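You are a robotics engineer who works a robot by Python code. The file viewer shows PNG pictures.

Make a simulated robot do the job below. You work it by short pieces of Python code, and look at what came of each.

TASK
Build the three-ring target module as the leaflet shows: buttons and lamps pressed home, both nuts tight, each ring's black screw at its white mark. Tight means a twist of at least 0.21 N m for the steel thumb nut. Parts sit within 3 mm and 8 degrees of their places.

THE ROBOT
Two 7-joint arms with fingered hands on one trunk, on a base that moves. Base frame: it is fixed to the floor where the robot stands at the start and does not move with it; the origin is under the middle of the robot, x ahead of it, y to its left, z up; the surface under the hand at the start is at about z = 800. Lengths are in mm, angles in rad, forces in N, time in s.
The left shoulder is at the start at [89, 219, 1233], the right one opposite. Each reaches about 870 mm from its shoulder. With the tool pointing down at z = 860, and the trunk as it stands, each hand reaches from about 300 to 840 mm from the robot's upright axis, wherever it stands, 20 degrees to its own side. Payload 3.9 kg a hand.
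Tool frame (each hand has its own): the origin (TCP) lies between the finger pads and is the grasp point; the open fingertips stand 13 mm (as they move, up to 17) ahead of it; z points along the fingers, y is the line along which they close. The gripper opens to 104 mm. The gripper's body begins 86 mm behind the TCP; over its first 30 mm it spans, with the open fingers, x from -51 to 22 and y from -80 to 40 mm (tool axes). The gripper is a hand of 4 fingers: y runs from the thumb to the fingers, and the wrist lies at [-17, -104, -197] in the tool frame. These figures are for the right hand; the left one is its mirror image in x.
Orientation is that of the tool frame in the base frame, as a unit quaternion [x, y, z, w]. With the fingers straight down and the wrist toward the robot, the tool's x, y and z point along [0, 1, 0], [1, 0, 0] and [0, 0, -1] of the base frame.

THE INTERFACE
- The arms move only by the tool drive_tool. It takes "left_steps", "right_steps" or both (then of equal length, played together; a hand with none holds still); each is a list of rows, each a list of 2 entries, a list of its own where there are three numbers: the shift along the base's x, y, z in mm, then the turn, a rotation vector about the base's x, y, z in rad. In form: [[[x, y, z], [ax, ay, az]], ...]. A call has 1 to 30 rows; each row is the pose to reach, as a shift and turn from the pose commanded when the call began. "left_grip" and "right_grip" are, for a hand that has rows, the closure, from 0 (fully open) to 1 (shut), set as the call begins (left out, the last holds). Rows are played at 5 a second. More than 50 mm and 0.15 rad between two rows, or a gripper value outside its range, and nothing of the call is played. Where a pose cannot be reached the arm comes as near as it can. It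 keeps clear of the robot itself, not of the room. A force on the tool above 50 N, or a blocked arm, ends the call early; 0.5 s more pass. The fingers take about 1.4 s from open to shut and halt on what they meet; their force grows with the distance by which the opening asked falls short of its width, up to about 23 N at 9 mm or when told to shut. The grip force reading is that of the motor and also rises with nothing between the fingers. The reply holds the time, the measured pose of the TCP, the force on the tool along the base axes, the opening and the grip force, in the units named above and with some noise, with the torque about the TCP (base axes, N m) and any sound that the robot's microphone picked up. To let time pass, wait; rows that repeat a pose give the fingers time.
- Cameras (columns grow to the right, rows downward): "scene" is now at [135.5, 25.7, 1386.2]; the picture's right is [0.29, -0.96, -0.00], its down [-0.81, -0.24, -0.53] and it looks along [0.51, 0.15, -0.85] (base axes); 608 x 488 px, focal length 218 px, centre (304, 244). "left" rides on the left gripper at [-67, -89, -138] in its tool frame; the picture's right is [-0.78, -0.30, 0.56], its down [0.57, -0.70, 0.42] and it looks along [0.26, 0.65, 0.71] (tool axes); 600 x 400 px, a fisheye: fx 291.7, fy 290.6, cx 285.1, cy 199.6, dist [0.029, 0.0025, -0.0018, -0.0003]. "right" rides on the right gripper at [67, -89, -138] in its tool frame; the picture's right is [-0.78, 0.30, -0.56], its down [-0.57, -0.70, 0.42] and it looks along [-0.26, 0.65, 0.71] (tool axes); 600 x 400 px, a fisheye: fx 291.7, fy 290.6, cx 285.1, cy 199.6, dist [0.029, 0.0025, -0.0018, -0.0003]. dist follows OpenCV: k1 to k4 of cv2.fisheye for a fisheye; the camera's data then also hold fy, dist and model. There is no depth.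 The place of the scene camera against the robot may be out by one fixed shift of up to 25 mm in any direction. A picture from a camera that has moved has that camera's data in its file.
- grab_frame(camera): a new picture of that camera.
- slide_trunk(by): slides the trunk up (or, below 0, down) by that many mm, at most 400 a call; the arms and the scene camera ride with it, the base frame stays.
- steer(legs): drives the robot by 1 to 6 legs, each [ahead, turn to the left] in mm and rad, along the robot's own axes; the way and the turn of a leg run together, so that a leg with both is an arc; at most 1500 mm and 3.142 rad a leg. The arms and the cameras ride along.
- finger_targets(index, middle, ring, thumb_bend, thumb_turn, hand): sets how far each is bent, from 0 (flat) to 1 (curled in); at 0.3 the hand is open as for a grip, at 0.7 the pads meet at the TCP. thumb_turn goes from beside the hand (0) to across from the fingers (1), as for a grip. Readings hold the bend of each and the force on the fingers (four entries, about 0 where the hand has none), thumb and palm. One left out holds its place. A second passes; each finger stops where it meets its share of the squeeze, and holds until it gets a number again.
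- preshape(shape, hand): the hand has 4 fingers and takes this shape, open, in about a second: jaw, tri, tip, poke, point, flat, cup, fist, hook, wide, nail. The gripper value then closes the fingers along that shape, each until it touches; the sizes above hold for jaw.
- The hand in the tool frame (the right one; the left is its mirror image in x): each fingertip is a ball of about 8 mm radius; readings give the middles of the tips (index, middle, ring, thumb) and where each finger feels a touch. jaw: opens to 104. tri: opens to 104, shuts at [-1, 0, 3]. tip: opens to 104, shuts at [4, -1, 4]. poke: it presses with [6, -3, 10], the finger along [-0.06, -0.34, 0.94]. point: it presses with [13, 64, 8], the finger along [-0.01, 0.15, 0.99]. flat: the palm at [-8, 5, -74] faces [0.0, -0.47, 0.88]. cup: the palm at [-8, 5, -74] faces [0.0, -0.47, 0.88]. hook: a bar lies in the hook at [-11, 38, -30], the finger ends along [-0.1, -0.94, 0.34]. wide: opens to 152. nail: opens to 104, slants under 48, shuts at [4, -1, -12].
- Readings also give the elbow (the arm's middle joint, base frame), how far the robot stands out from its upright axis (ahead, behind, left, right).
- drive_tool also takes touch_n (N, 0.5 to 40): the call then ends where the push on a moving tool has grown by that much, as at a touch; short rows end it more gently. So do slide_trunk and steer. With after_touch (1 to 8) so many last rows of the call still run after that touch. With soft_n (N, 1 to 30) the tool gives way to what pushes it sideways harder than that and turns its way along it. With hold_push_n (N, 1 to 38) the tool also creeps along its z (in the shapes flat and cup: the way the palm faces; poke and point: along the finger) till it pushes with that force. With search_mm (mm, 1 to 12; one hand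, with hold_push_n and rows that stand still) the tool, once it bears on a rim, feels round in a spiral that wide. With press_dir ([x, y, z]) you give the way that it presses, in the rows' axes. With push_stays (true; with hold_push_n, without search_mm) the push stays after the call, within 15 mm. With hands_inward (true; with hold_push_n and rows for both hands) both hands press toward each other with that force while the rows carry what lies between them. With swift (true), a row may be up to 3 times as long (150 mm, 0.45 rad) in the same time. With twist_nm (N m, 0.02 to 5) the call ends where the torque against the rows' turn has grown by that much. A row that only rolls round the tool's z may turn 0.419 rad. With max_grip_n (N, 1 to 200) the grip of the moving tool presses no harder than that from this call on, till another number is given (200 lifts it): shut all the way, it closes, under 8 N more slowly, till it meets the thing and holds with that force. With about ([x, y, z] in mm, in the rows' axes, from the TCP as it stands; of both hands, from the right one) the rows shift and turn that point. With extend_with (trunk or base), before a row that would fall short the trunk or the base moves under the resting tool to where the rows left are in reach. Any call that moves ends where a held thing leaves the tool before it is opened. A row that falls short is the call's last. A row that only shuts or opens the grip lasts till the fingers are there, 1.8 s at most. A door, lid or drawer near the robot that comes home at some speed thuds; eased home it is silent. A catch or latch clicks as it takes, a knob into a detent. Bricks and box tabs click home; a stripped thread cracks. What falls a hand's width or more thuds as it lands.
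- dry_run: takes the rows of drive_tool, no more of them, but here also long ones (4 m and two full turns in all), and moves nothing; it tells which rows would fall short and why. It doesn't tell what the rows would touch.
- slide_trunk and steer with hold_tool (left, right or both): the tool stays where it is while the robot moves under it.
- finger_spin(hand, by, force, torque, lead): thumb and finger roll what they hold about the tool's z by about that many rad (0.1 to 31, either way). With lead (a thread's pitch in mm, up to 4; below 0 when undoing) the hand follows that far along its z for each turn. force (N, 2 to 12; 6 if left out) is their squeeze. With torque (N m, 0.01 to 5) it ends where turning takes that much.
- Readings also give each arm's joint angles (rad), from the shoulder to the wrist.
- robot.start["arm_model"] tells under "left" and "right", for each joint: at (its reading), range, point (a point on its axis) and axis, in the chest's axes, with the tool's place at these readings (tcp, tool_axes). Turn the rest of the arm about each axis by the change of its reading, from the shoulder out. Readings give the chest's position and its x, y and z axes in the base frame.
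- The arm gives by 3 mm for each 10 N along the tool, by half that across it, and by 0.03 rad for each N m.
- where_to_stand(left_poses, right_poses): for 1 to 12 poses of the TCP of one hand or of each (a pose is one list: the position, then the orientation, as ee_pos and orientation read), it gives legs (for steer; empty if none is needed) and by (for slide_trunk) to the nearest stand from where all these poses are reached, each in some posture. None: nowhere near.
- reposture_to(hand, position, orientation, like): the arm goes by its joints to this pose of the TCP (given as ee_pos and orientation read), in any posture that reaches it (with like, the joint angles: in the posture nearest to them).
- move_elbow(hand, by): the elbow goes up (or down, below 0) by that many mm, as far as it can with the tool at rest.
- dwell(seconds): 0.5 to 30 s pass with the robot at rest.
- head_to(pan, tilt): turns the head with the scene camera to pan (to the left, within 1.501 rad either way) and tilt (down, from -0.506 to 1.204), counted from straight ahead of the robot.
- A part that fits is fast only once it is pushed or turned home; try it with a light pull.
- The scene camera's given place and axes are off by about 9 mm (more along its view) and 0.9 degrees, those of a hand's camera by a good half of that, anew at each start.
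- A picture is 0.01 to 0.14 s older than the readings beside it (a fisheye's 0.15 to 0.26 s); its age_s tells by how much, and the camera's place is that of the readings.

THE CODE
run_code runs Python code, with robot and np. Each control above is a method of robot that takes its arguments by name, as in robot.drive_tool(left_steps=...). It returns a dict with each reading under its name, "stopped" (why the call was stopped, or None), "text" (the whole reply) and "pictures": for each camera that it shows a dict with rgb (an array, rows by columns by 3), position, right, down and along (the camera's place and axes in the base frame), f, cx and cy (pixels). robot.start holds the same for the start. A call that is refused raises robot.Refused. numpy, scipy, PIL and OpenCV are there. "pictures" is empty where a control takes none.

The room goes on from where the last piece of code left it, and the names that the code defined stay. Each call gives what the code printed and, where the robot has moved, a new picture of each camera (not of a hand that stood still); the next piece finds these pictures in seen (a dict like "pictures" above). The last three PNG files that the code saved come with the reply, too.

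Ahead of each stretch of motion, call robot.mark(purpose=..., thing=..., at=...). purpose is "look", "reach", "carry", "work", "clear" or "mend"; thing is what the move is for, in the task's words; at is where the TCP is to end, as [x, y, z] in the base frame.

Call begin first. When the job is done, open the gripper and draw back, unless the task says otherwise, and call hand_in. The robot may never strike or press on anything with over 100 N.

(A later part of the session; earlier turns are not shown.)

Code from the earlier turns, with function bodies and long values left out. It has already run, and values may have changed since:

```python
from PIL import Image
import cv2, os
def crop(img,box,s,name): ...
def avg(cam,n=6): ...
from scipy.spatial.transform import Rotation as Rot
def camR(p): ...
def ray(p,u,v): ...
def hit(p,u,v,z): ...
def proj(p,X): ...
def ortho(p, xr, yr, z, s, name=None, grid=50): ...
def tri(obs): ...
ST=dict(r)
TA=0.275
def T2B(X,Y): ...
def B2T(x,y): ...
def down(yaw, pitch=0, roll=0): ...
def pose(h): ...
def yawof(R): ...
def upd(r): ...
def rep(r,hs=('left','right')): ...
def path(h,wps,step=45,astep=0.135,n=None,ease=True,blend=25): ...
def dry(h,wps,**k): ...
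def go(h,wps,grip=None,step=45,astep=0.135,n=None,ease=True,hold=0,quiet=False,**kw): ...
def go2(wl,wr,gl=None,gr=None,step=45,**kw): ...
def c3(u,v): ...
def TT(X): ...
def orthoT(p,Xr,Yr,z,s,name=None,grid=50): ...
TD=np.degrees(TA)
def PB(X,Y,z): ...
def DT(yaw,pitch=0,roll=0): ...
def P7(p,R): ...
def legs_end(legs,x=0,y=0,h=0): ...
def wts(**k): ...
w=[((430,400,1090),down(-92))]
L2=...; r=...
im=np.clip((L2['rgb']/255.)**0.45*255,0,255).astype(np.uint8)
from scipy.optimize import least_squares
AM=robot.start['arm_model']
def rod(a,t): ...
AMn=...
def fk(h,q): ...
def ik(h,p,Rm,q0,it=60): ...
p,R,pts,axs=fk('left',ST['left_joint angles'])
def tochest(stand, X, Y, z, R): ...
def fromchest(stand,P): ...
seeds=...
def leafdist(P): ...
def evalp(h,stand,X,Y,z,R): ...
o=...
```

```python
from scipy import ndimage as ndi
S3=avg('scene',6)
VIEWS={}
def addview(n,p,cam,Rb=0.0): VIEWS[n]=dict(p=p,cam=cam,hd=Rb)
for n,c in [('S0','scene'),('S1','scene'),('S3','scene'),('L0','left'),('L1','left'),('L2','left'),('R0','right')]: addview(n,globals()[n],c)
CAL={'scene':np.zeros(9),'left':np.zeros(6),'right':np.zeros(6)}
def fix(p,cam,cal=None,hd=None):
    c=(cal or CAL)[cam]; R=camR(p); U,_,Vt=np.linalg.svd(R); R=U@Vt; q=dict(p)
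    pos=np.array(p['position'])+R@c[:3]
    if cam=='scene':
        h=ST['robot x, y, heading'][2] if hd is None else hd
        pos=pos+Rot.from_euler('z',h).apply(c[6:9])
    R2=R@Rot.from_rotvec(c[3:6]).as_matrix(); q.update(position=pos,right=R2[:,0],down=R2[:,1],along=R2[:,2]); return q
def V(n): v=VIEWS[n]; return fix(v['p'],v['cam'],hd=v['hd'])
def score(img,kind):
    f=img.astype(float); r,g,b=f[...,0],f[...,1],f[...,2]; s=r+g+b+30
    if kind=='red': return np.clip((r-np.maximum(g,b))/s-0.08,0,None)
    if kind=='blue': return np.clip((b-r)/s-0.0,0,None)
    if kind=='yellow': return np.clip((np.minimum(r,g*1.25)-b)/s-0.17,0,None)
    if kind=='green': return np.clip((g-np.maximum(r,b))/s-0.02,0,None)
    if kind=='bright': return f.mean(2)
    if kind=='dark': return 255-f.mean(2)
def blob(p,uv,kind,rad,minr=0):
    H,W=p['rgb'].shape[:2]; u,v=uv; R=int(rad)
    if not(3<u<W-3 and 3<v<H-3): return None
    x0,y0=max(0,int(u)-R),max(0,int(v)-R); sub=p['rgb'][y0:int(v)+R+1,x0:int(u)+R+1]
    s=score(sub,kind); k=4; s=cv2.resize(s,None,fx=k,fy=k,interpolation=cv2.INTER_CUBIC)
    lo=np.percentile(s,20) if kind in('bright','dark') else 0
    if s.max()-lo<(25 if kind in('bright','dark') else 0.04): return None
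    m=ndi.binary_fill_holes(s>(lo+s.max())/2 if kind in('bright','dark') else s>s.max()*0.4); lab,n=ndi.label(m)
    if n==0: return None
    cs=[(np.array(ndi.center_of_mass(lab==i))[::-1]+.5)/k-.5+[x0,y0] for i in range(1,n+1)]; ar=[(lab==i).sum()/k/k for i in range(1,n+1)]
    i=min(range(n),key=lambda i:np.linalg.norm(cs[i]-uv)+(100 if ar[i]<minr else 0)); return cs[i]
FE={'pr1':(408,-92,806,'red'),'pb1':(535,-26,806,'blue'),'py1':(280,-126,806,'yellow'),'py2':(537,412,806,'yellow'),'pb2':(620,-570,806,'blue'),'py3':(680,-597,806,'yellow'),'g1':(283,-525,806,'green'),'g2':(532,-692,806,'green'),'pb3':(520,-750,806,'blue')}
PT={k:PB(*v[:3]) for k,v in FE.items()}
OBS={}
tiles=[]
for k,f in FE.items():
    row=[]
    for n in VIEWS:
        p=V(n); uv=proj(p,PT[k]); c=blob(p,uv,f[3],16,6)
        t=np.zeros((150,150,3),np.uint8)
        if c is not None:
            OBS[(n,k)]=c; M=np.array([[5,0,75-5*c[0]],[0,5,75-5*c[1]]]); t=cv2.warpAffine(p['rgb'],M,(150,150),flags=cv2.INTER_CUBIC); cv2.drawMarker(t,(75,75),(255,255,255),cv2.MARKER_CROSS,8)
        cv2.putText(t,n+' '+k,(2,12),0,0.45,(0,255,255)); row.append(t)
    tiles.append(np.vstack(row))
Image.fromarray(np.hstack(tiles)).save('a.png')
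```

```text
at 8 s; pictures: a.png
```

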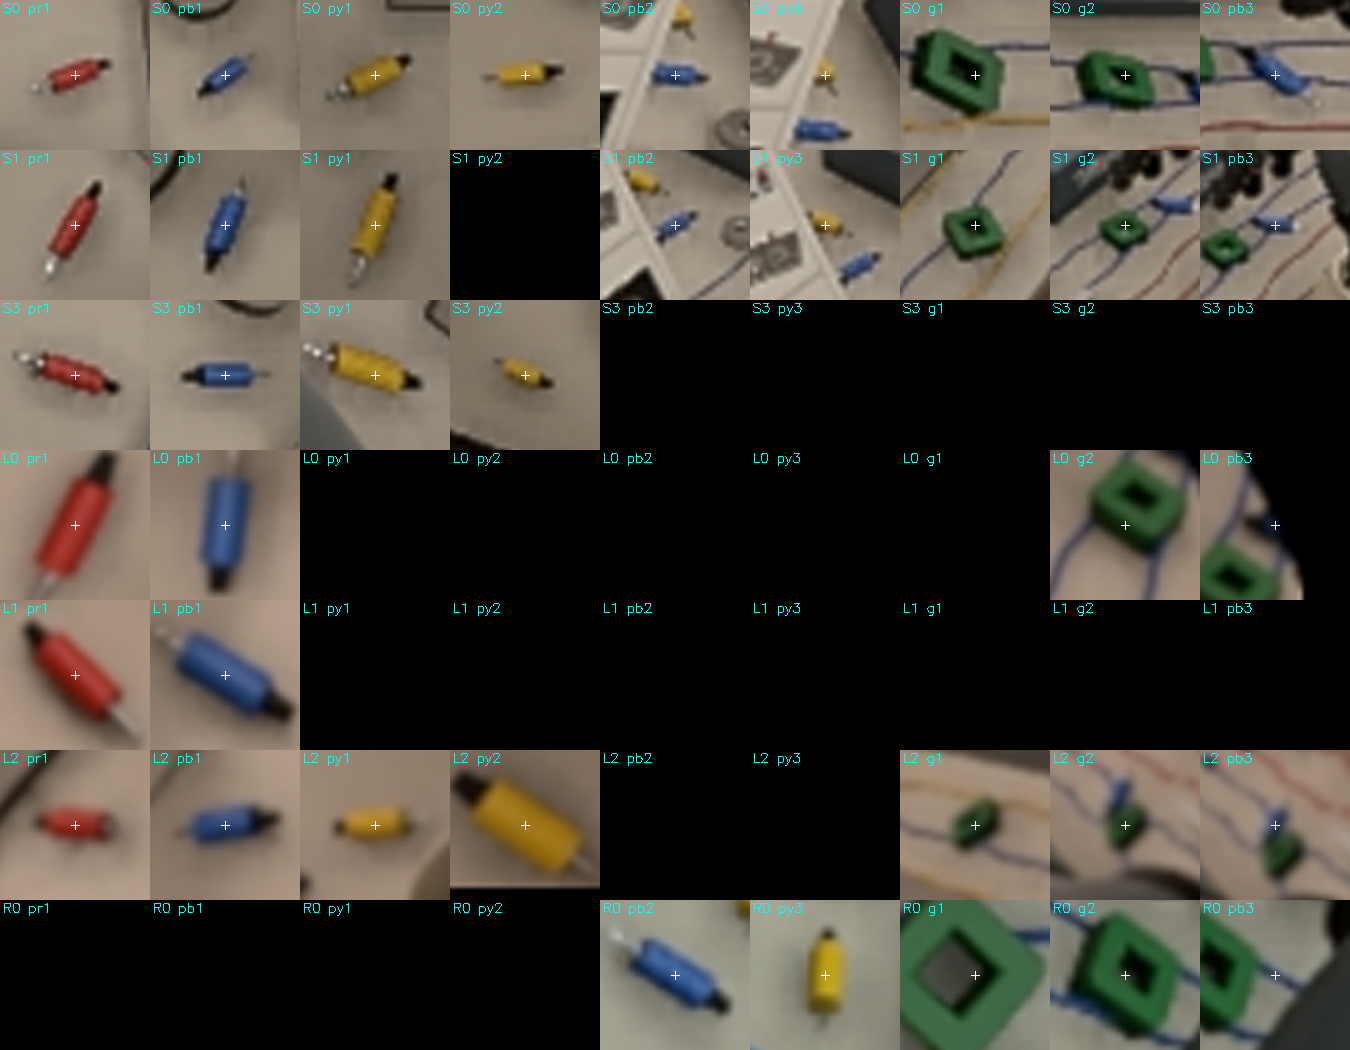

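```python
def blob2(p,uv,kind,rad,minr=0):
    c=np.array(uv,float)
    for _ in range(3):
        c=blob(p,c,kind,rad,minr)
        if c is None: return None
    return c
for key in [('L0','pb3'),('L2','pb3'),('R0','pb3'),('S0','py3'),('S1','pb2'),('S1','py3'),('S0','pb2')]: OBS.pop(key,None)
for (n,k) in list(OBS): OBS[(n,k)]=blob2(VIEWS[n]['p'],OBS[(n,k)],FE[k][3],22,6)
def addobs(n,k,uv,kind=None,rad=6,X=None):
    c=np.array(uv,float) if kind is None else blob2(VIEWS[n]['p'],uv,kind,rad,1)
    if c is None: print('miss',n,k); return
    OBS[(n,k)]=c
    if k not in PT: PT[k]=np.array(X,float) if X is not None else hit(V(n),*c,820)
def s0(u,v): return 110+(u+.5)/5-.5,150+(v+.5)/5-.5
jS0={3:(684,142),6:(754,137),9:(823,133),2:(680,197),5:(752,192),8:(825,187),1:(676,257),4:(751,251),7:(826,246)}
jL1={9:(505,944),8:(632,918),7:(765,886),6:(517,1059),5:(649,1039),4:(788,1010),3:(528,1175),2:(664,1161),1:(807,1137)}
jL2={9:(101,982),6:(145,1043),3:(195,1111),2:(259,1037),5:(204,971)}
for j in jS0: addobs('S0','j%d'%j,s0(*jS0[j])); addobs('L1','j%d'%j,c3(*jL1[j]),'bright',13)
for j in jL2: addobs('L2','j%d'%j,c3(*jL2[j]),'bright',8)
for j,uv in {9:(232.5,327),6:(223.5,337),3:(214,347.5),8:(255,334),5:(246,345),2:(236.5,356.5),7:(279,341),4:(270,353),1:(260,365)}.items(): pass
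# post pins
for n,l in {'S0':[(388.3,267.5),(432.3,267.5),(477,267.8)],'L0':[(538,310.5),(587,236),None],'R0':[None,(88,212),(190.5,249.5)],'L1':[c3(1016,190),c3(922,78),None]}.items():
    for i,uv in enumerate(l):
        if uv is not None: addobs(n,'pin%d'%i,uv,'bright' if n!='L1' else None,4)
addobs('S0','studL',(359.7,278.6),'bright',3); addobs('L0','studL',(514,381),'bright',4); addobs('L1','studL',c3(1153,261)); addobs('L2','studL',c3(297,313))
addobs('S0','w1',s0(851,490)); addobs('L1','w1',c3(1112,776)); addobs('L2','w1',c3(422,620)); addobs('S1','w1',(143,386))
addobs('S0','mk3',s0(415,677)); addobs('L2','mk3',c3(904,639)); addobs('S0','mk2',s0(175,729)); addobs('L2','mk2',c3(1156,730))
addobs('S0','lfTL',(334,136.5)); addobs('L1','lfTL',c3(503,195)); addobs('S3','lfTL',(517,208)); addobs('S1','lfTL',(117,238.5))
def BA(cams=('scene','left','right'),extra=None,verbose=True,W=None):
    keys=[k for k in PT if sum(1 for (n,kk) in OBS if kk==k)>=2]
    ob=[(n,k) for (n,k) in OBS if k in keys]; views=sorted({n for n,k in ob})
    def unpack(x):
        cal={'scene':x[:9],'left':x[9:15],'right':x[15:21]}; return cal,{k:x[21+3*i:24+3*i] for i,k in enumerate(keys)}
    sig=np.r_[[6,6,9],[.012]*3,[15]*3,[3.5,3.5,5],[.007]*3,[3.5,3.5,5],[.007]*3]
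    def res(x):
        cal,P_=unpack(x); out=[]
        for n in views:
            p=fix(VIEWS[n]['p'],VIEWS[n]['cam'],cal,VIEWS[n]['hd']); ks=[k for (m,k) in ob if m==n]
            out.append(((proj(p,np.array([P_[k] for k in ks]))-np.array([OBS[(n,k)] for k in ks]))/0.5).ravel())
        out.append(x[:21]/sig)
        if extra: out.append(np.array(extra(cal,P_),float))
        return np.concatenate(out)
    x0=np.r_[CAL['scene'],CAL['left'],CAL['right'],np.concatenate([PT[k] for k in keys])]
    s=least_squares(res,x0,loss='soft_l1',x_scale=np.r_[sig,np.full(3*len(keys),5.)])
    cal,P_=unpack(s.x); CAL.update({k:v.copy() for k,v in cal.items()}); PT.update({k:v.copy() for k,v in P_.items()})
    for n in views:
        e={k:proj(V(n),PT[k])-OBS[(n,k)] for (m,k) in ob if m==n}
        if verbose: print(n,'rms %.2f'%np.sqrt(np.mean([v@v for v in e.values()])),{k:v.round(1).tolist() for k,v in e.items() if np.linalg.norm(v)>1.2})
    sd=np.sqrt(np.diag(np.linalg.inv(s.jac.T@s.jac)))[:21]
    for c,sl in (('scene',slice(0,9)),('left',slice(9,15)),('right',slice(15,21))): print(c,CAL[c],'+-',sd[sl])
def ex1(cal,P_):
    z=[P_[k][2] for k in ('pr1','pb1','py1','py2','pb2','pb3') if k in P_]; j=[P_['j%d'%i][2] for i in range(1,10)]; pz=[P_['pin%d'%i][2] for i in range(3)]
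    return np.r_[(z-np.mean(z))/0.5,(j-np.mean(j))/0.3,(pz-np.mean(pz))/0.3]
BA(extra=ex1)
for k in PT: print(k,TT(PT[k]))
```

```text
L0 rms 1.35 {'g2': [1.9, -2.4]}
L1 rms 0.34 {}
L2 rms 0.58 {}
R0 rms 0.16 {}
S0 rms 0.45 {}
S1 rms 0.50 {}
S3 rms 0.52 {}
scene [ -0.663  -0.825 -22.555  -0.006  -0.006  -0.002  -1.624   4.113 -11.526] +- [1.82  3.827 4.027 0.003 0.003 0.002 1.862 1.948 6.877]
left [-3.584  4.723 -6.255 -0.012 -0.01  -0.012] +- [2.793 2.729 3.553 0.003 0.002 0.003]
right [ 0.932  0.89   4.873  0.003  0.002 -0.013] +- [2.946 2.89  3.942 0.006 0.006 0.008]
pr1 [418.5 -83.1 806.9]
pb1 [545.4 -19.3 806.8]
py1 [ 297.2 -119.3  806.9]
py2 [541.5 418.2 806.7]
pb2 [ 620. -570.  806.]
py3 [ 680. -597.  806.]
g1 [ 288.  -533.9  804.9]
g2 [ 528.6 -691.1  804.4]
pb3 [ 509.8 -738.4  806.8]
j3 [739.5 216.2 850. ]
j6 [745.2 166.  850. ]
j9 [750.8 116.  850. ]
j2 [683.7 209.9 850. ]
j5 [689.5 159.8 850. ]
j8 [695.2 109.6 850. ]
j1 [627.8 203.9 850. ]
j4 [633.4 153.7 850. ]
j7 [639.  103.3 850. ]
pin0 [ 397.8 -235.8  840.4]
pin1 [ 399.7 -361.4  840.4]
pin2 [ 401.7 -486.9  840.4]
studL [ 356.7 -148.8  854.8]
w1 [473.3  80.1 808.8]
mk3 [338.9 306.1 826.1]
mk2 [306.4 426.5 827. ]
lfTL [ 663.   -72.2 1060.7]
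at 8 s; pictures: none, as the robot has not moved
```

```python
p=V('L1')
for n,(u,v,z) in dict(lamp1=(403,345,845),lamp2=(401,301,845),lamp3=(398,263,845),spacer=(392,442,825),spacerb=(398,458,805),btnB1=(475,608,815),btnB2=(435,203,815),wring=(425,130,809),plug=(502,317,807),btnG=(774,675,815),footBL=(608,592,800),footFL=(948,505,800),strut=(602,460,803),tb1=(362,600,800),tb2=(352,200,800),wall1=(338,600,800),blk1=(400,400,800),blk2=(445,388,800),nut=(1121,143,812),corner=(1183,340,800)).items():
    print(n,TT(hit(p,*c3(u,v),z)))
# wall: patch chart corner
X,e=tri([(V('L1'),*c3(279,155)),(V('S0'),432.5,146),(V('L0'),390,52)][::2]); print('chart',TT(X),e)
X,e=tri([(V('R0'),397,118),(V('S1'),292,161),(V('S0'),575,147)]); print('chart BR',TT(X),e)
X,e=tri([(V('S0'),496,137),(V('S1'),258,173),(V('L0'),468,-8)][:2]); print('leaf TR',TT(X),e)
X,e=tri([(V('S0'),457,240),(V('S1'),291,243),(V('R0'),206,186)]); print('leaf BR',TT(X),e)
def caps(h,q):
    p,R,pts,ax=fk(h,q); sg=1 if h=='right' else -1
    a6=ax[5]; W5=pts[4]+ax[4]*((pts[5]-pts[4])@ax[4]); u=(pts[5]-W5)/np.linalg.norm(pts[5]-W5)
    T=lambda x,y,z: p+R@np.array([sg*x,y,z])
    return [('upper',pts[2],pts[3],45),('fore1',pts[3],pts[4],42),('fore2',pts[4],W5,36),('wr',W5-5*u,pts[5]+0*u,36),('wr2',pts[5],T(-17,-62,-140),34),('palm',T(-14,-45,-115),T(-14,0,-70),32),('cam',T(67,-89,-138),T(72,-100,-150),22),('brk',T(67,-100,-150),T(10,-80,-160),12)]
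p=V('S3'); s=4; im=cv2.resize(p['rgb'],None,fx=s,fy=s,interpolation=cv2.INTER_CUBIC)
for n,a,b,r_ in caps('left',ST['left_joint angles']):
    for X in np.linspace(a,b,3)+ST['chest position']:
        uv=proj(p,X); d=(X-p['position'])@p['along']; cv2.circle(im,tuple(((uv+.5)*s).astype(int).tolist()),int(r_*p['f']/d*s),(0,255,0),1)
Image.fromarray(im[0:800,400:1800]).save('a.png')
```

```text
lamp1 [ 796.6 -259.3  845. ]
lamp2 [ 796.1 -302.7  845. ]
lamp3 [ 796.5 -344.5  845. ]
spacer [ 816.8 -198.2  825. ]
spacerb [ 822.3 -200.8  805. ]
btnB1 [772.7 -71.5 815. ]
btnB2 [ 773.3 -441.6  815. ]
wring [ 775.3 -568.4  809. ]
plug [ 737.2 -293.8  807. ]
btnG [621.8   0.9 815. ]
footBL [700.2 -70.7 800. ]
footFL [510.3 -73.1 800. ]
strut [ 690.4 -155.   803. ]
tb1 [ 851.9 -103.4  800. ]
tb2 [ 857.8 -520.6  800. ]
wall1 [ 869.2 -107.7  800. ]
blk1 [ 821.4 -255.8  800. ]
blk2 [ 786.9 -252.8  800. ]
nut [ 284.1 -283.4  812. ]
corner [ 330.3 -134.3  800. ]
chart [ 868.1 -466.2  904.5] [array([-0.5, -0.2]), array([0.4, 0.5])]
chart BR [ 702.7 -740.2  997.5] [array([ 3.4, -7.2]), array([ 5.4, -1.5]), array([-13.1,   3.8])]
leaf TR [ 680.6 -506.6 1044.8] [array([-0.2,  2.3]), array([-1.1, -1.4])]
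leaf BR [ 522.  -494.1  800.8] [array([ 0.5, -1.1]), array([0.7, 1.3]), array([ 0.5, -1.1])]
at 8 s; pictures: a.png
```

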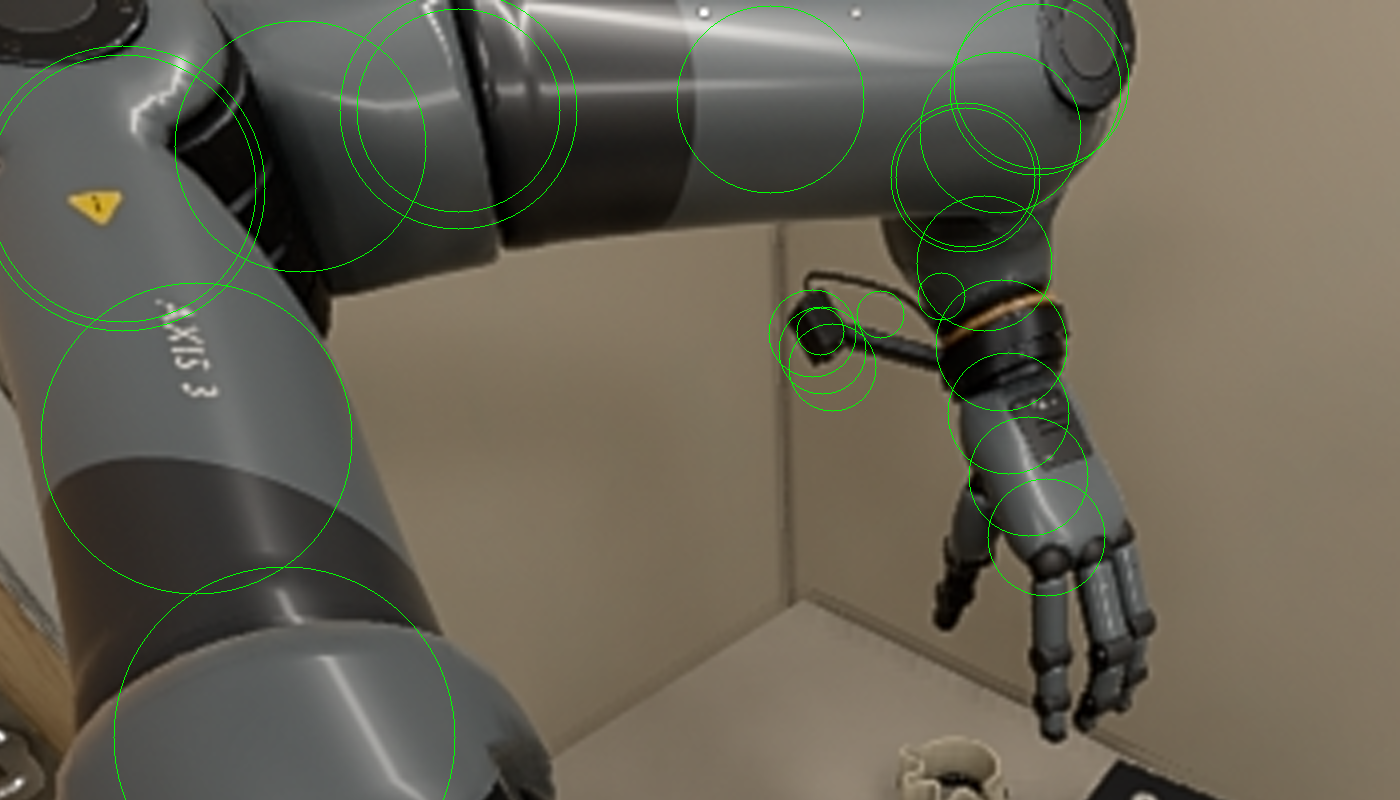

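```python
import time
def caps(h,q):
    p,R,pts,ax=fk(h,q); sg=1 if h=='right' else -1
    W5=pts[4]+ax[4]*((pts[5]-pts[4])@ax[4]); u=(pts[5]-W5)/np.linalg.norm(pts[5]-W5)
    T=lambda x,y,z: p+R@np.array([sg*x,y,z])
    return [('upper',pts[2],pts[3],52),('fore1',pts[3],pts[4],52),('fore2',pts[4],W5,46),('wr',W5,pts[5],40),('wr2',pts[5],T(-17,-62,-140),36),('palm',T(-14,-45,-115),T(-14,5,-72),35),('ringf',T(-40,20,-75),T(-37,35,-35),11),('ringf2',T(-37,35,-35),T(-32,18,0),10),('thumb',T(0,-45,-70),T(0,-20,0),13),('cam',T(67,-89,-138),T(72,-100,-150),18),('brk',T(67,-100,-150),T(10,-80,-160),12)]
def segd(q,a,b):
    t=np.clip((q-a)@(b-a)/((b-a)@(b-a)),0,1); return np.linalg.norm(q-a-t[:,None]*(b-a),axis=1)
LA,LB,LC=np.array([512,800.]),np.array([670,1063.]),np.array([700,800.]); WALL=866
def leafdist(P):
    q=P[:,[0,2]]; d=np.minimum(segd(q,LA,LB),segd(q,LB,LC))
    cr=lambda a,b:(b[0]-a[0])*(q[:,1]-a[1])-(b[1]-a[1])*(q[:,0]-a[0])
    d=np.where((cr(LA,LB)<0)&(cr(LB,LC)<0),0,d)
    dy=np.maximum(0,np.maximum(P[:,1]+68,-502-P[:,1])); return np.hypot(d,dy)
def clear(h,q,stand,full=False):
    out={}
    for n,a,b,r_ in caps(h,q):
        P=fromchest(stand,np.linspace(a,b,12)); out[n+'/L']=leafdist(P).min()-r_; out[n+'/W']=WALL-P[:,0].max()-r_
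    k=sorted(out,key=out.get)
    return [(n,round(out[n])) for n in k[:4]] if full else (out[k[0]],k[0])
def swivels(h,p,Rm,q0,n=14,d=0.15):
    q,ok=ik(h,p,Rm,q0)
    if not ok: return []
    out=[q]
    for sg in (1,-1):
        qq=q.copy(); last=None
        for i in range(n):
            pp,RR,pts,axs=fk(h,qq); J=np.r_[np.cross(axs,pp-pts).T/200,axs.T]; nv=np.linalg.svd(J)[2][-1]
            nv=nv*(np.sign(nv@last) if last is not None else sg); last=nv
            q2,ok=ik(h,p,Rm,qq+d*nv,8)
            if not ok or np.linalg.norm(q2-qq)<d*0.3: break
            qq=q2; out.append(qq)
    return out
Q0=[0.99,1.0,-1.3,1.4,1.7,-0.6,-0.6]
def best(h,stand,X,Y,z,R,q0=Q0):
    p,Rm=tochest(stand,X,Y,z,R); qs=swivels(h,p,Rm,q0,10,0.25)
    if not qs: return None
    c=[clear(h,q,stand) for q in qs]; i=int(np.argmax([x[0] for x in c])); return round(c[i][0]),c[i][1],qs[i].round(2).tolist()
t0=time.time()
for st in [(170,-300,0,1300),(210,-300,0,1350),(170,-300,-20,1350),(210,-300,-20,1380)]:
    print(st)
    for n,(X,Y,z) in dict(sp=(819,-199,815),lamp3=(797,-345,845),b2=(773,-442,812)).items():
        res=[]
        for yaw in (-50,-70,-90):
            for roll in (0,10,20):
                b=best('left',st,X,Y,z,DT(yaw,0,roll))
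                if b: res.append((b[0],yaw,roll,b[1],b[2]))
        res.sort(reverse=True); print('  ',n,res[:2])
print(time.time()-t0, DT(-90,0,20).as_matrix()[:,2])
```

```text
(170, -300, 0, 1300)
   sp [(6, -90, 10, 'ringf2/W', [1.18, 0.51, -1.62, 0.81, 2.41, -0.71, -1.6]), (-3, -90, 20, 'cam/L', [1.31, 0.57, -1.91, 0.99, 2.81, -0.42, -1.88])]
   lamp3 [(12, -90, 0, 'wr/W', [1.34, 0.03, -1.91, 0.33, 2.76, -0.91, -1.46]), (3, -90, 10, 'cam/L', [1.47, 0.25, -2.02, 0.86, 2.81, -0.49, -1.47])]
   b2 [(-18, -90, 10, 'cam/L', [1.35, -0.15, -2.06, 0.39, 2.8, -0.57, -1.41]), (-21, -70, 0, 'fore2/L', [1.38, -0.14, -2.14, 0.45, 2.79, -0.47, -0.94])]
(210, -300, 0, 1350)
   sp [(6, -90, 10, 'ringf2/W', [0.96, 0.55, -1.38, 0.97, 2.02, -0.66, -1.47]), (-3, -90, 20, 'cam/L', [1.21, 0.57, -1.89, 1.04, 2.81, -0.33, -1.96])]
   lamp3 [(12, -90, 0, 'wr/W', [1.03, 0.24, -1.3, 0.81, 1.82, -0.8, -1.14]), (2, -90, 10, 'cam/L', [1.4, 0.25, -2.04, 0.95, 2.78, -0.36, -1.49])]
   b2 [(-18, -70, 0, 'cam/L', [1.29, -0.09, -2.07, 0.63, 2.52, -0.3, -0.79]), (-18, -90, 10, 'cam/L', [1.23, -0.05, -1.89, 0.65, 2.36, -0.39, -1.2])]
(170, -300, -20, 1350)
   sp [(6, -90, 10, 'ringf2/W', [0.66, 0.97, -1.12, 1.18, 2.01, -0.62, -1.45]), (-3, -90, 20, 'cam/L', [0.98, 1.03, -1.7, 1.22, 2.8, -0.29, -2.01])]
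   lamp3 [(12, -90, 0, 'wr/W', [0.96, 0.77, -1.4, 1.14, 2.03, -0.62, -1.08]), (2, -90, 10, 'cam/L', [1.31, 0.75, -2.01, 1.21, 2.81, -0.25, -1.55])]
   b2 [(1, -90, 0, 'cam/L', [1.23, 0.37, -1.95, 0.73, 2.81, -0.51, -1.39]), (-18, -50, 0, 'cam/L', [1.21, 0.52, -2.2, 1.02, -0.32, -0.1, 2.36])]
(210, -300, -20, 1380)
   sp [(6, -90, 10, 'ringf2/W', [0.5, 0.95, -1.01, 1.29, 1.83, -0.57, -1.38]), (-3, -90, 20, 'cam/L', [0.89, 1.04, -1.66, 1.29, 2.81, -0.21, -2.08])]
   lamp3 [(12, -90, 0, 'wr/W', [0.9, 0.8, -1.46, 1.27, 1.95, -0.5, -1.0]), (2, -90, 10, 'cam/L', [1.26, 0.75, -2.01, 1.31, 2.77, -0.13, -1.54])]
   b2 [(1, -90, 0, 'cam/L', [1.2, 0.38, -1.98, 0.86, 2.81, -0.37, -1.39]), (-18, -50, 0, 'cam/L', [1.13, 0.5, -2.17, 1.09, -0.25, -0.21, 2.23])]
8.466417074203491 [ 0.329  0.093 -0.94 ]
at 8 s; pictures: none, as the robot has not moved
```

```python
p=V('L1')
def hitY(p,u,v,Y):
    d=ray(p,u,v); n=np.r_[T2B(0,1),0]; o=p['position']; return TT(o+d*(Y-o@n)/(d@n))
for uv in [(602,460),(600,350),(598,247),(812,402)]: print(hitY(p,*c3(*uv),-155))
for uv in [(503,195),(510,203),(948,505),(750,365)]: print(hitY(p,*c3(*uv),-72))
def fclear(h,q,stand):
    out={}
    for n,a,b,r_ in caps(h,q)[:4]:
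        P=fromchest(stand,np.linspace(a,b,12)); out[n+'/L']=leafdist(P).min()-r_; out[n+'/W']=WALL-P[:,0].max()-r_
    return min(out.values())
for st in [(140,-290,0,1250),(140,-290,0,1320),(170,-290,0,1320),(200,-290,0,1320),(200,-290,0,1400),(230,-290,0,1400)]:
    print(st)
    for n,(h,X,Y,z,yaw,roll) in dict(sp=('left',819,-199,815,-90,10),lamp1=('left',797,-259,845,-88,3),lamp2=('left',797,-303,845,-88,3),lamp2r=('right',797,-303,845,88,-3),lamp3=('right',797,-345,845,88,-3),b2=('right',773,-442,812,85,0),b1=('left',773,-72,812,-70,0),w2=('right',775,-568,808,60,0)).items():
        p_,Rm=tochest(st,X,Y,z,DT(yaw,0,roll)); qs=swivels(h,p_,Rm,Q0,10,0.25)
        l=sorted([(int(fromchest(st,fk(h,q)[2][3])[2]),int(fclear(h,q,st))) for q in qs]); print('  ',n,l[::2])
```

```text
[ 690.5 -155.   802.9]
[ 666.4 -155.   892.6]
[ 647.8 -155.   957.1]
[ 562.8 -155.   803.3]
[ 663.   -72.  1060.9]
[ 662.2  -72.  1057.1]
[510.9 -72.  802.1]
[602.8 -72.  948.5]
(140, -290, 0, 1250)
   sp [(1081, -46), (1085, -46), (1092, -46), (1101, -40), (1116, -42), (1147, -26), (1176, -9), (1196, 5)]
   lamp1 [(1081, -36), (1083, -36), (1089, -35), (1098, -33), (1125, -21), (1161, -4), (1195, 13), (1220, 26)]
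   lamp2 [(1094, -34), (1096, -33), (1103, -31), (1114, -27), (1127, -21), (1160, -5), (1191, 11), (1212, 23), (1220, 26)]
   lamp2r [(1085, -35), (1089, -35), (1095, -34), (1104, -31), (1125, -22), (1160, -5), (1193, 12), (1217, 25), (1227, 26)]
   lamp3 [(1076, -37), (1078, -36), (1084, -35), (1094, -33), (1125, -21), (1162, -3), (1197, 14), (1222, 26)]
   b2 [(1054, -42), (1057, -45), (1064, -45), (1080, -15), (1114, -7), (1152, -1), (1186, 5), (1211, 12)]
   b1 [(1034, -2), (1038, -10), (1049, 15), (1080, 21), (1121, 25), (1162, 29), (1197, 32), (1224, 36)]
   w2 [(1032, 53), (1035, 44), (1051, 72), (1084, 75), (1125, 77), (1165, 79), (1198, 82), (1223, 72)]
(140, -290, 0, 1320)
   sp []
   lamp1 []
   lamp2 []
   lamp2r []
   lamp3 [(1188, 3), (1192, 5), (1206, 15)]
   b2 [(1160, -26), (1162, -27), (1169, -27), (1181, -23), (1190, -6), (1203, 0)]
   b1 [(1119, 4), (1121, 9), (1127, 14), (1136, 18), (1162, 23), (1191, 27), (1216, 32), (1232, 35)]
   w2 [(1118, 56), (1121, 67), (1128, 45), (1138, 74), (1164, 78), (1192, 76), (1216, 70), (1230, 62)]
(170, -290, 0, 1320)
   sp [(1132, -38), (1134, -36), (1139, -33), (1147, -30), (1158, -24), (1184, -9), (1209, 6), (1224, 15)]
   lamp1 [(1125, -23), (1129, -22), (1135, -20), (1143, -16), (1164, -6), (1198, 10), (1229, 26), (1252, 26), (1260, 22)]
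   lamp2 [(1138, -19), (1140, -18), (1145, -16), (1155, -12), (1167, -6), (1197, 9), (1225, 24), (1244, 26), (1251, 25)]
   lamp2r [(1130, -22), (1133, -21), (1140, -18), (1149, -14), (1165, -6), (1197, 9), (1227, 25), (1249, 26), (1257, 23)]
   lamp3 [(1121, -25), (1123, -24), (1129, -22), (1137, -18), (1165, -6), (1199, 10), (1231, 26), (1254, 26)]
   b2 [(1105, -36), (1108, -28), (1116, -41), (1126, -15), (1155, -5), (1189, 3), (1219, 13), (1240, 22)]
   b1 [(1087, 3), (1090, 9), (1098, 14), (1125, 22), (1161, 27), (1198, 31), (1229, 37), (1252, 42)]
   w2 [(1086, 52), (1090, 43), (1100, 71), (1129, 76), (1165, 79), (1200, 82), (1229, 75), (1250, 65)]
(200, -290, 0, 1320)
   sp [(1094, -46), (1097, -46), (1105, -46), (1116, -45), (1148, -30), (1185, -9), (1219, 10), (1244, 22), (1256, 13)]
   lamp1 [(1094, -34), (1098, -33), (1107, -31), (1120, -26), (1156, -10), (1199, 9), (1238, 26), (1268, 26), (1285, 24)]
   lamp2 [(1102, -32), (1104, -31), (1111, -30), (1122, -26), (1156, -11), (1197, 8), (1235, 26), (1263, 26), (1279, 26)]
   lamp2r [(1096, -33), (1100, -33), (1108, -31), (1120, -26), (1156, -11), (1198, 9), (1237, 26), (1266, 26), (1283, 25)]
   lamp3 [(1091, -35), (1095, -34), (1102, -32), (1120, -25), (1158, -9), (1201, 10), (1240, 26), (1270, 26), (1287, 21)]
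   b2 [(1078, -38), (1081, -29), (1088, -20), (1116, -9), (1153, 0), (1194, 9), (1229, 19), (1255, 30)]
   b1 [(1066, 0), (1068, 7), (1087, 18), (1122, 24), (1164, 29), (1205, 33), (1239, 38), (1264, 46), (1277, 50)]
   w2 [(1066, 55), (1070, 64), (1092, 73), (1128, 77), (1170, 78), (1209, 80), (1240, 79), (1262, 68)]
(200, -290, 0, 1400)
   sp []
   lamp1 [(1205, 7), (1207, 9), (1213, 12), (1221, 16), (1231, 22), (1242, 26), (1261, 25), (1272, 13)]
   lamp2 [(1233, 20), (1239, 22), (1247, 26)]
   lamp2r [(1213, 10), (1216, 11), (1221, 14), (1230, 18), (1241, 15), (1252, 26), (1262, 14), (1266, 17)]
   lamp3 [(1198, 4), (1201, 6), (1206, 8), (1213, 12), (1221, 12), (1242, 26), (1263, 24), (1276, 16)]
   b2 [(1192, -16), (1194, -17), (1199, -15), (1207, -12), (1215, -7), (1230, 9), (1247, 19), (1252, 23)]
   b1 [(1166, 6), (1168, 11), (1174, 16), (1183, 20), (1207, 28), (1233, 34), (1256, 41), (1271, 45)]
   w2 [(1168, 56), (1170, 67), (1176, 71), (1185, 72), (1208, 73), (1233, 69), (1254, 62), (1267, 54)]
(230, -290, 0, 1400)
   sp [(1174, -20), (1176, -19), (1181, -16), (1190, -11), (1201, -5), (1226, 10), (1250, 19), (1265, 9)]
   lamp1 [(1165, -9), (1168, -7), (1173, -4), (1181, 0), (1207, 10), (1240, 26), (1271, 26), (1293, 26), (1303, 17)]
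   lamp2 [(1175, -5), (1178, -4), (1185, -1), (1194, 3), (1209, 10), (1239, 25), (1268, 26), (1288, 26), (1296, 20)]
   lamp2r [(1169, -7), (1172, -6), (1178, -3), (1186, 0), (1207, 9), (1239, 25), (1269, 26), (1291, 26), (1301, 18)]
   lamp3 [(1162, -10), (1164, -9), (1169, -6), (1179, -2), (1207, 10), (1241, 26), (1273, 26), (1295, 23), (1305, 14)]
   b2 [(1155, -31), (1158, -24), (1165, -29), (1174, -9), (1201, 4), (1232, 15), (1258, 27), (1277, 26)]
   b1 [(1142, 3), (1145, 9), (1151, 15), (1175, 24), (1207, 31), (1240, 37), (1266, 45), (1285, 48)]
   w2 [(1144, 51), (1147, 43), (1155, 71), (1179, 78), (1210, 79), (1241, 75), (1265, 67), (1282, 56)]
at 8 s; pictures: none, as the robot has not moved
```

```python
p=V('L2')
for uv in [(417,115),(550,42),(310,125),(1185,215)]: print(TT(hit(p,*c3(*uv),0)))
LC=np.array([692,803.])
x0,y0,h0=ST['robot x, y, heading']; tx,ty=T2B(75,-290)
def f(v): 
    x,y,h=legs_end([[60,v[0]],[v[1],0],[60,TA-h0-v[0]]],x0,y0,h0); return [x-tx,y-ty]
s=least_squares(f,[-1.2,200]); legs=[[60,float(s.x[0])],[float(s.x[1]),0],[60,float(TA-h0-s.x[0])]]; print(legs,s.cost)
```

```text
[ -651.6 -1597.      0. ]
[-1024.3 -1382.5     0. ]
[ -546.5 -2013.1    -0. ]
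[-981.5  245.     0. ]
[[60, -1.2943855201028132], [210.195195117489, 0], [60, 1.567385520102813]] 4.0389678347315804e-28
at 8 s; pictures: none, as the robot has not moved
```

```python
robot.mark(purpose='reach',thing='green boards (stand in front of the module)',at=[*PB(545,-680,1085).round(0)])
r=upd(robot.slide_trunk(by=60)); rep(r)
r=upd(robot.steer(legs=legs)); rep(r)
x,y,h=ST['robot x, y, heading']; print(B2T(x,y),np.degrees(h)-TD,ST['chest position'])
r=upd(robot.head_to(pan=-0.35,tilt=1.1))
```

```text
t 9.1 stopped: None
  left [ 430.3  400.6 1145.2] yaw -91.9 z [ 0.006 -0.    -1.   ] F [0.7, -0.2, 0.6] T [-0.02, -0.04, 0.04] gap 103.6 gf 0.0 [0.0, 0.0, 0.1, 0.1, 0.1, 0.0]
  right [ 465.4 -387.  1084.4] yaw -0.2 z [-0.001 -0.001 -1.   ] F [-0.4, 0.7, 0.4] T [0.0, -0.02, -0.03] gap 103.5 gf 0.0 [0.0, 0.1, 0.0, 0.0, 0.1, 0.1]
t 17.8 stopped: None
  left [ 476.5  219.8 1144.6] yaw -78.4 z [ 0.006  0.001 -1.   ] F [0.6, -1.0, -0.4] T [-0.04, -0.03, -0.01] gap 103.6 gf 0.1 [0.0, 0.0, 0.1, 0.1, 0.0, 0.0]
  right [ 692.3 -538.1 1084. ] yaw 13.2 z [-0.003 -0.    -1.   ] F [0.1, -0.2, 0.2] T [0.02, 0.02, -0.02] gap 103.3 gf 0.1 [0.0, 0.1, 0.0, 0.0, 0.0, 0.0]
[  73.477 -296.389] -2.2345354010102128 [151.2, -267.7, 1279.6]
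at 20 s; pictures: scene, right, left
```

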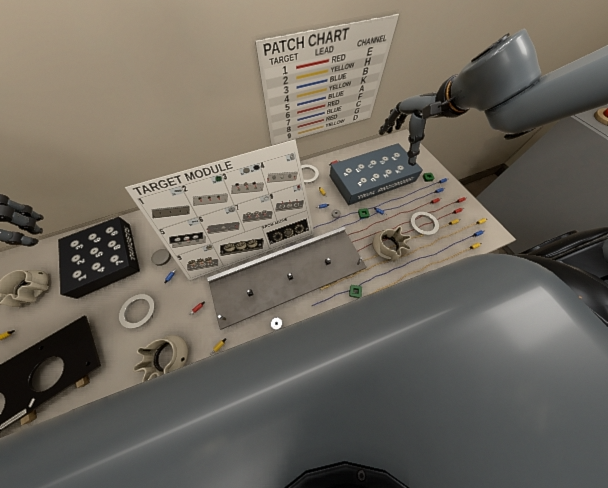

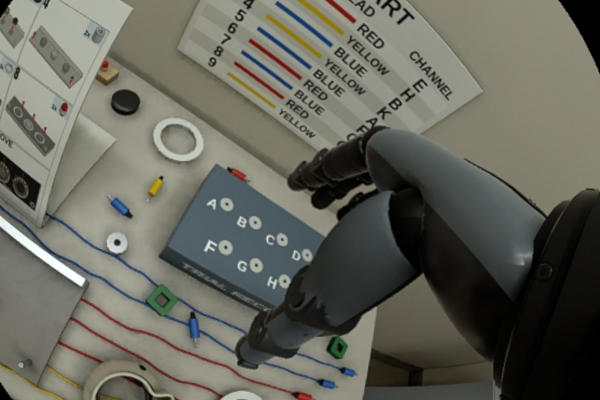

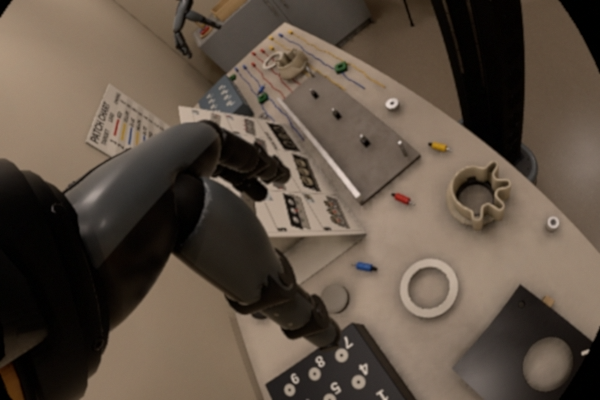

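```python
def snap(n,cam,k=6):
    p=avg(cam,k); addview(n,p,cam,ST['robot x, y, heading'][2]); return V(n)
KIND={k:v[3] for k,v in FE.items()}
def autoobs(views,keys,name='a.png',rad=20):
    tiles=[]
    for n in views:
        row=[]
        for k in keys:
            p=V(n); uv=proj(p,PT[k]); kind=KIND[k]
            dist=np.linalg.norm(PT[k]-p['position']); sc=p['f']/dist
            rr=max(5,(32 if kind not in('bright',) else (9 if k[0] in 'ps' else 16))*sc+3)
            c=blob2(p,uv,kind,rr,2) if (PT[k]-p['position'])@p['along']>0 else None
            t=np.zeros((120,120,3),np.uint8)
            if c is not None:
                OBS[(n,k)]=c; z=min(6,55/rr); M=np.array([[z,0,60-z*c[0]],[0,z,60-z*c[1]]]); t=cv2.warpAffine(p['rgb'],M,(120,120),flags=cv2.INTER_CUBIC); cv2.drawMarker(t,(60,60),(255,0,255),cv2.MARKER_CROSS,8)
                cv2.putText(t,'%.1f %.1f'%tuple(c-uv),(2,114),0,0.45,(0,255,255))
            cv2.putText(t,n+' '+k,(2,12),0,0.45,(0,255,255)); row.append(t)
        tiles.append(np.hstack(row))
    Image.fromarray(np.vstack(tiles)).save(name)
snap('S4','scene'); snap('L3','left'); snap('R1','right')
for k in ['pin0','pin1','pin2','studL']: KIND[k]='bright'
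PT['g3']=hit(V('S4'),428,177,805); KIND['g3']='green'
autoobs(['S4','L3','R1'],['pr1','pb1','py1','py2','pb2','py3','pb3','g1','g2','g3','pin0','pin1','pin2'])
orthoT(V('S4'),(200,900),(-1150,-100),805,1.4,'b.png')
orthoT(V('R1'),(300,900),(-1100,-300),805,1.8,'c.png')
```

```text
at 20 s; pictures: a.png, b.png, c.png
```

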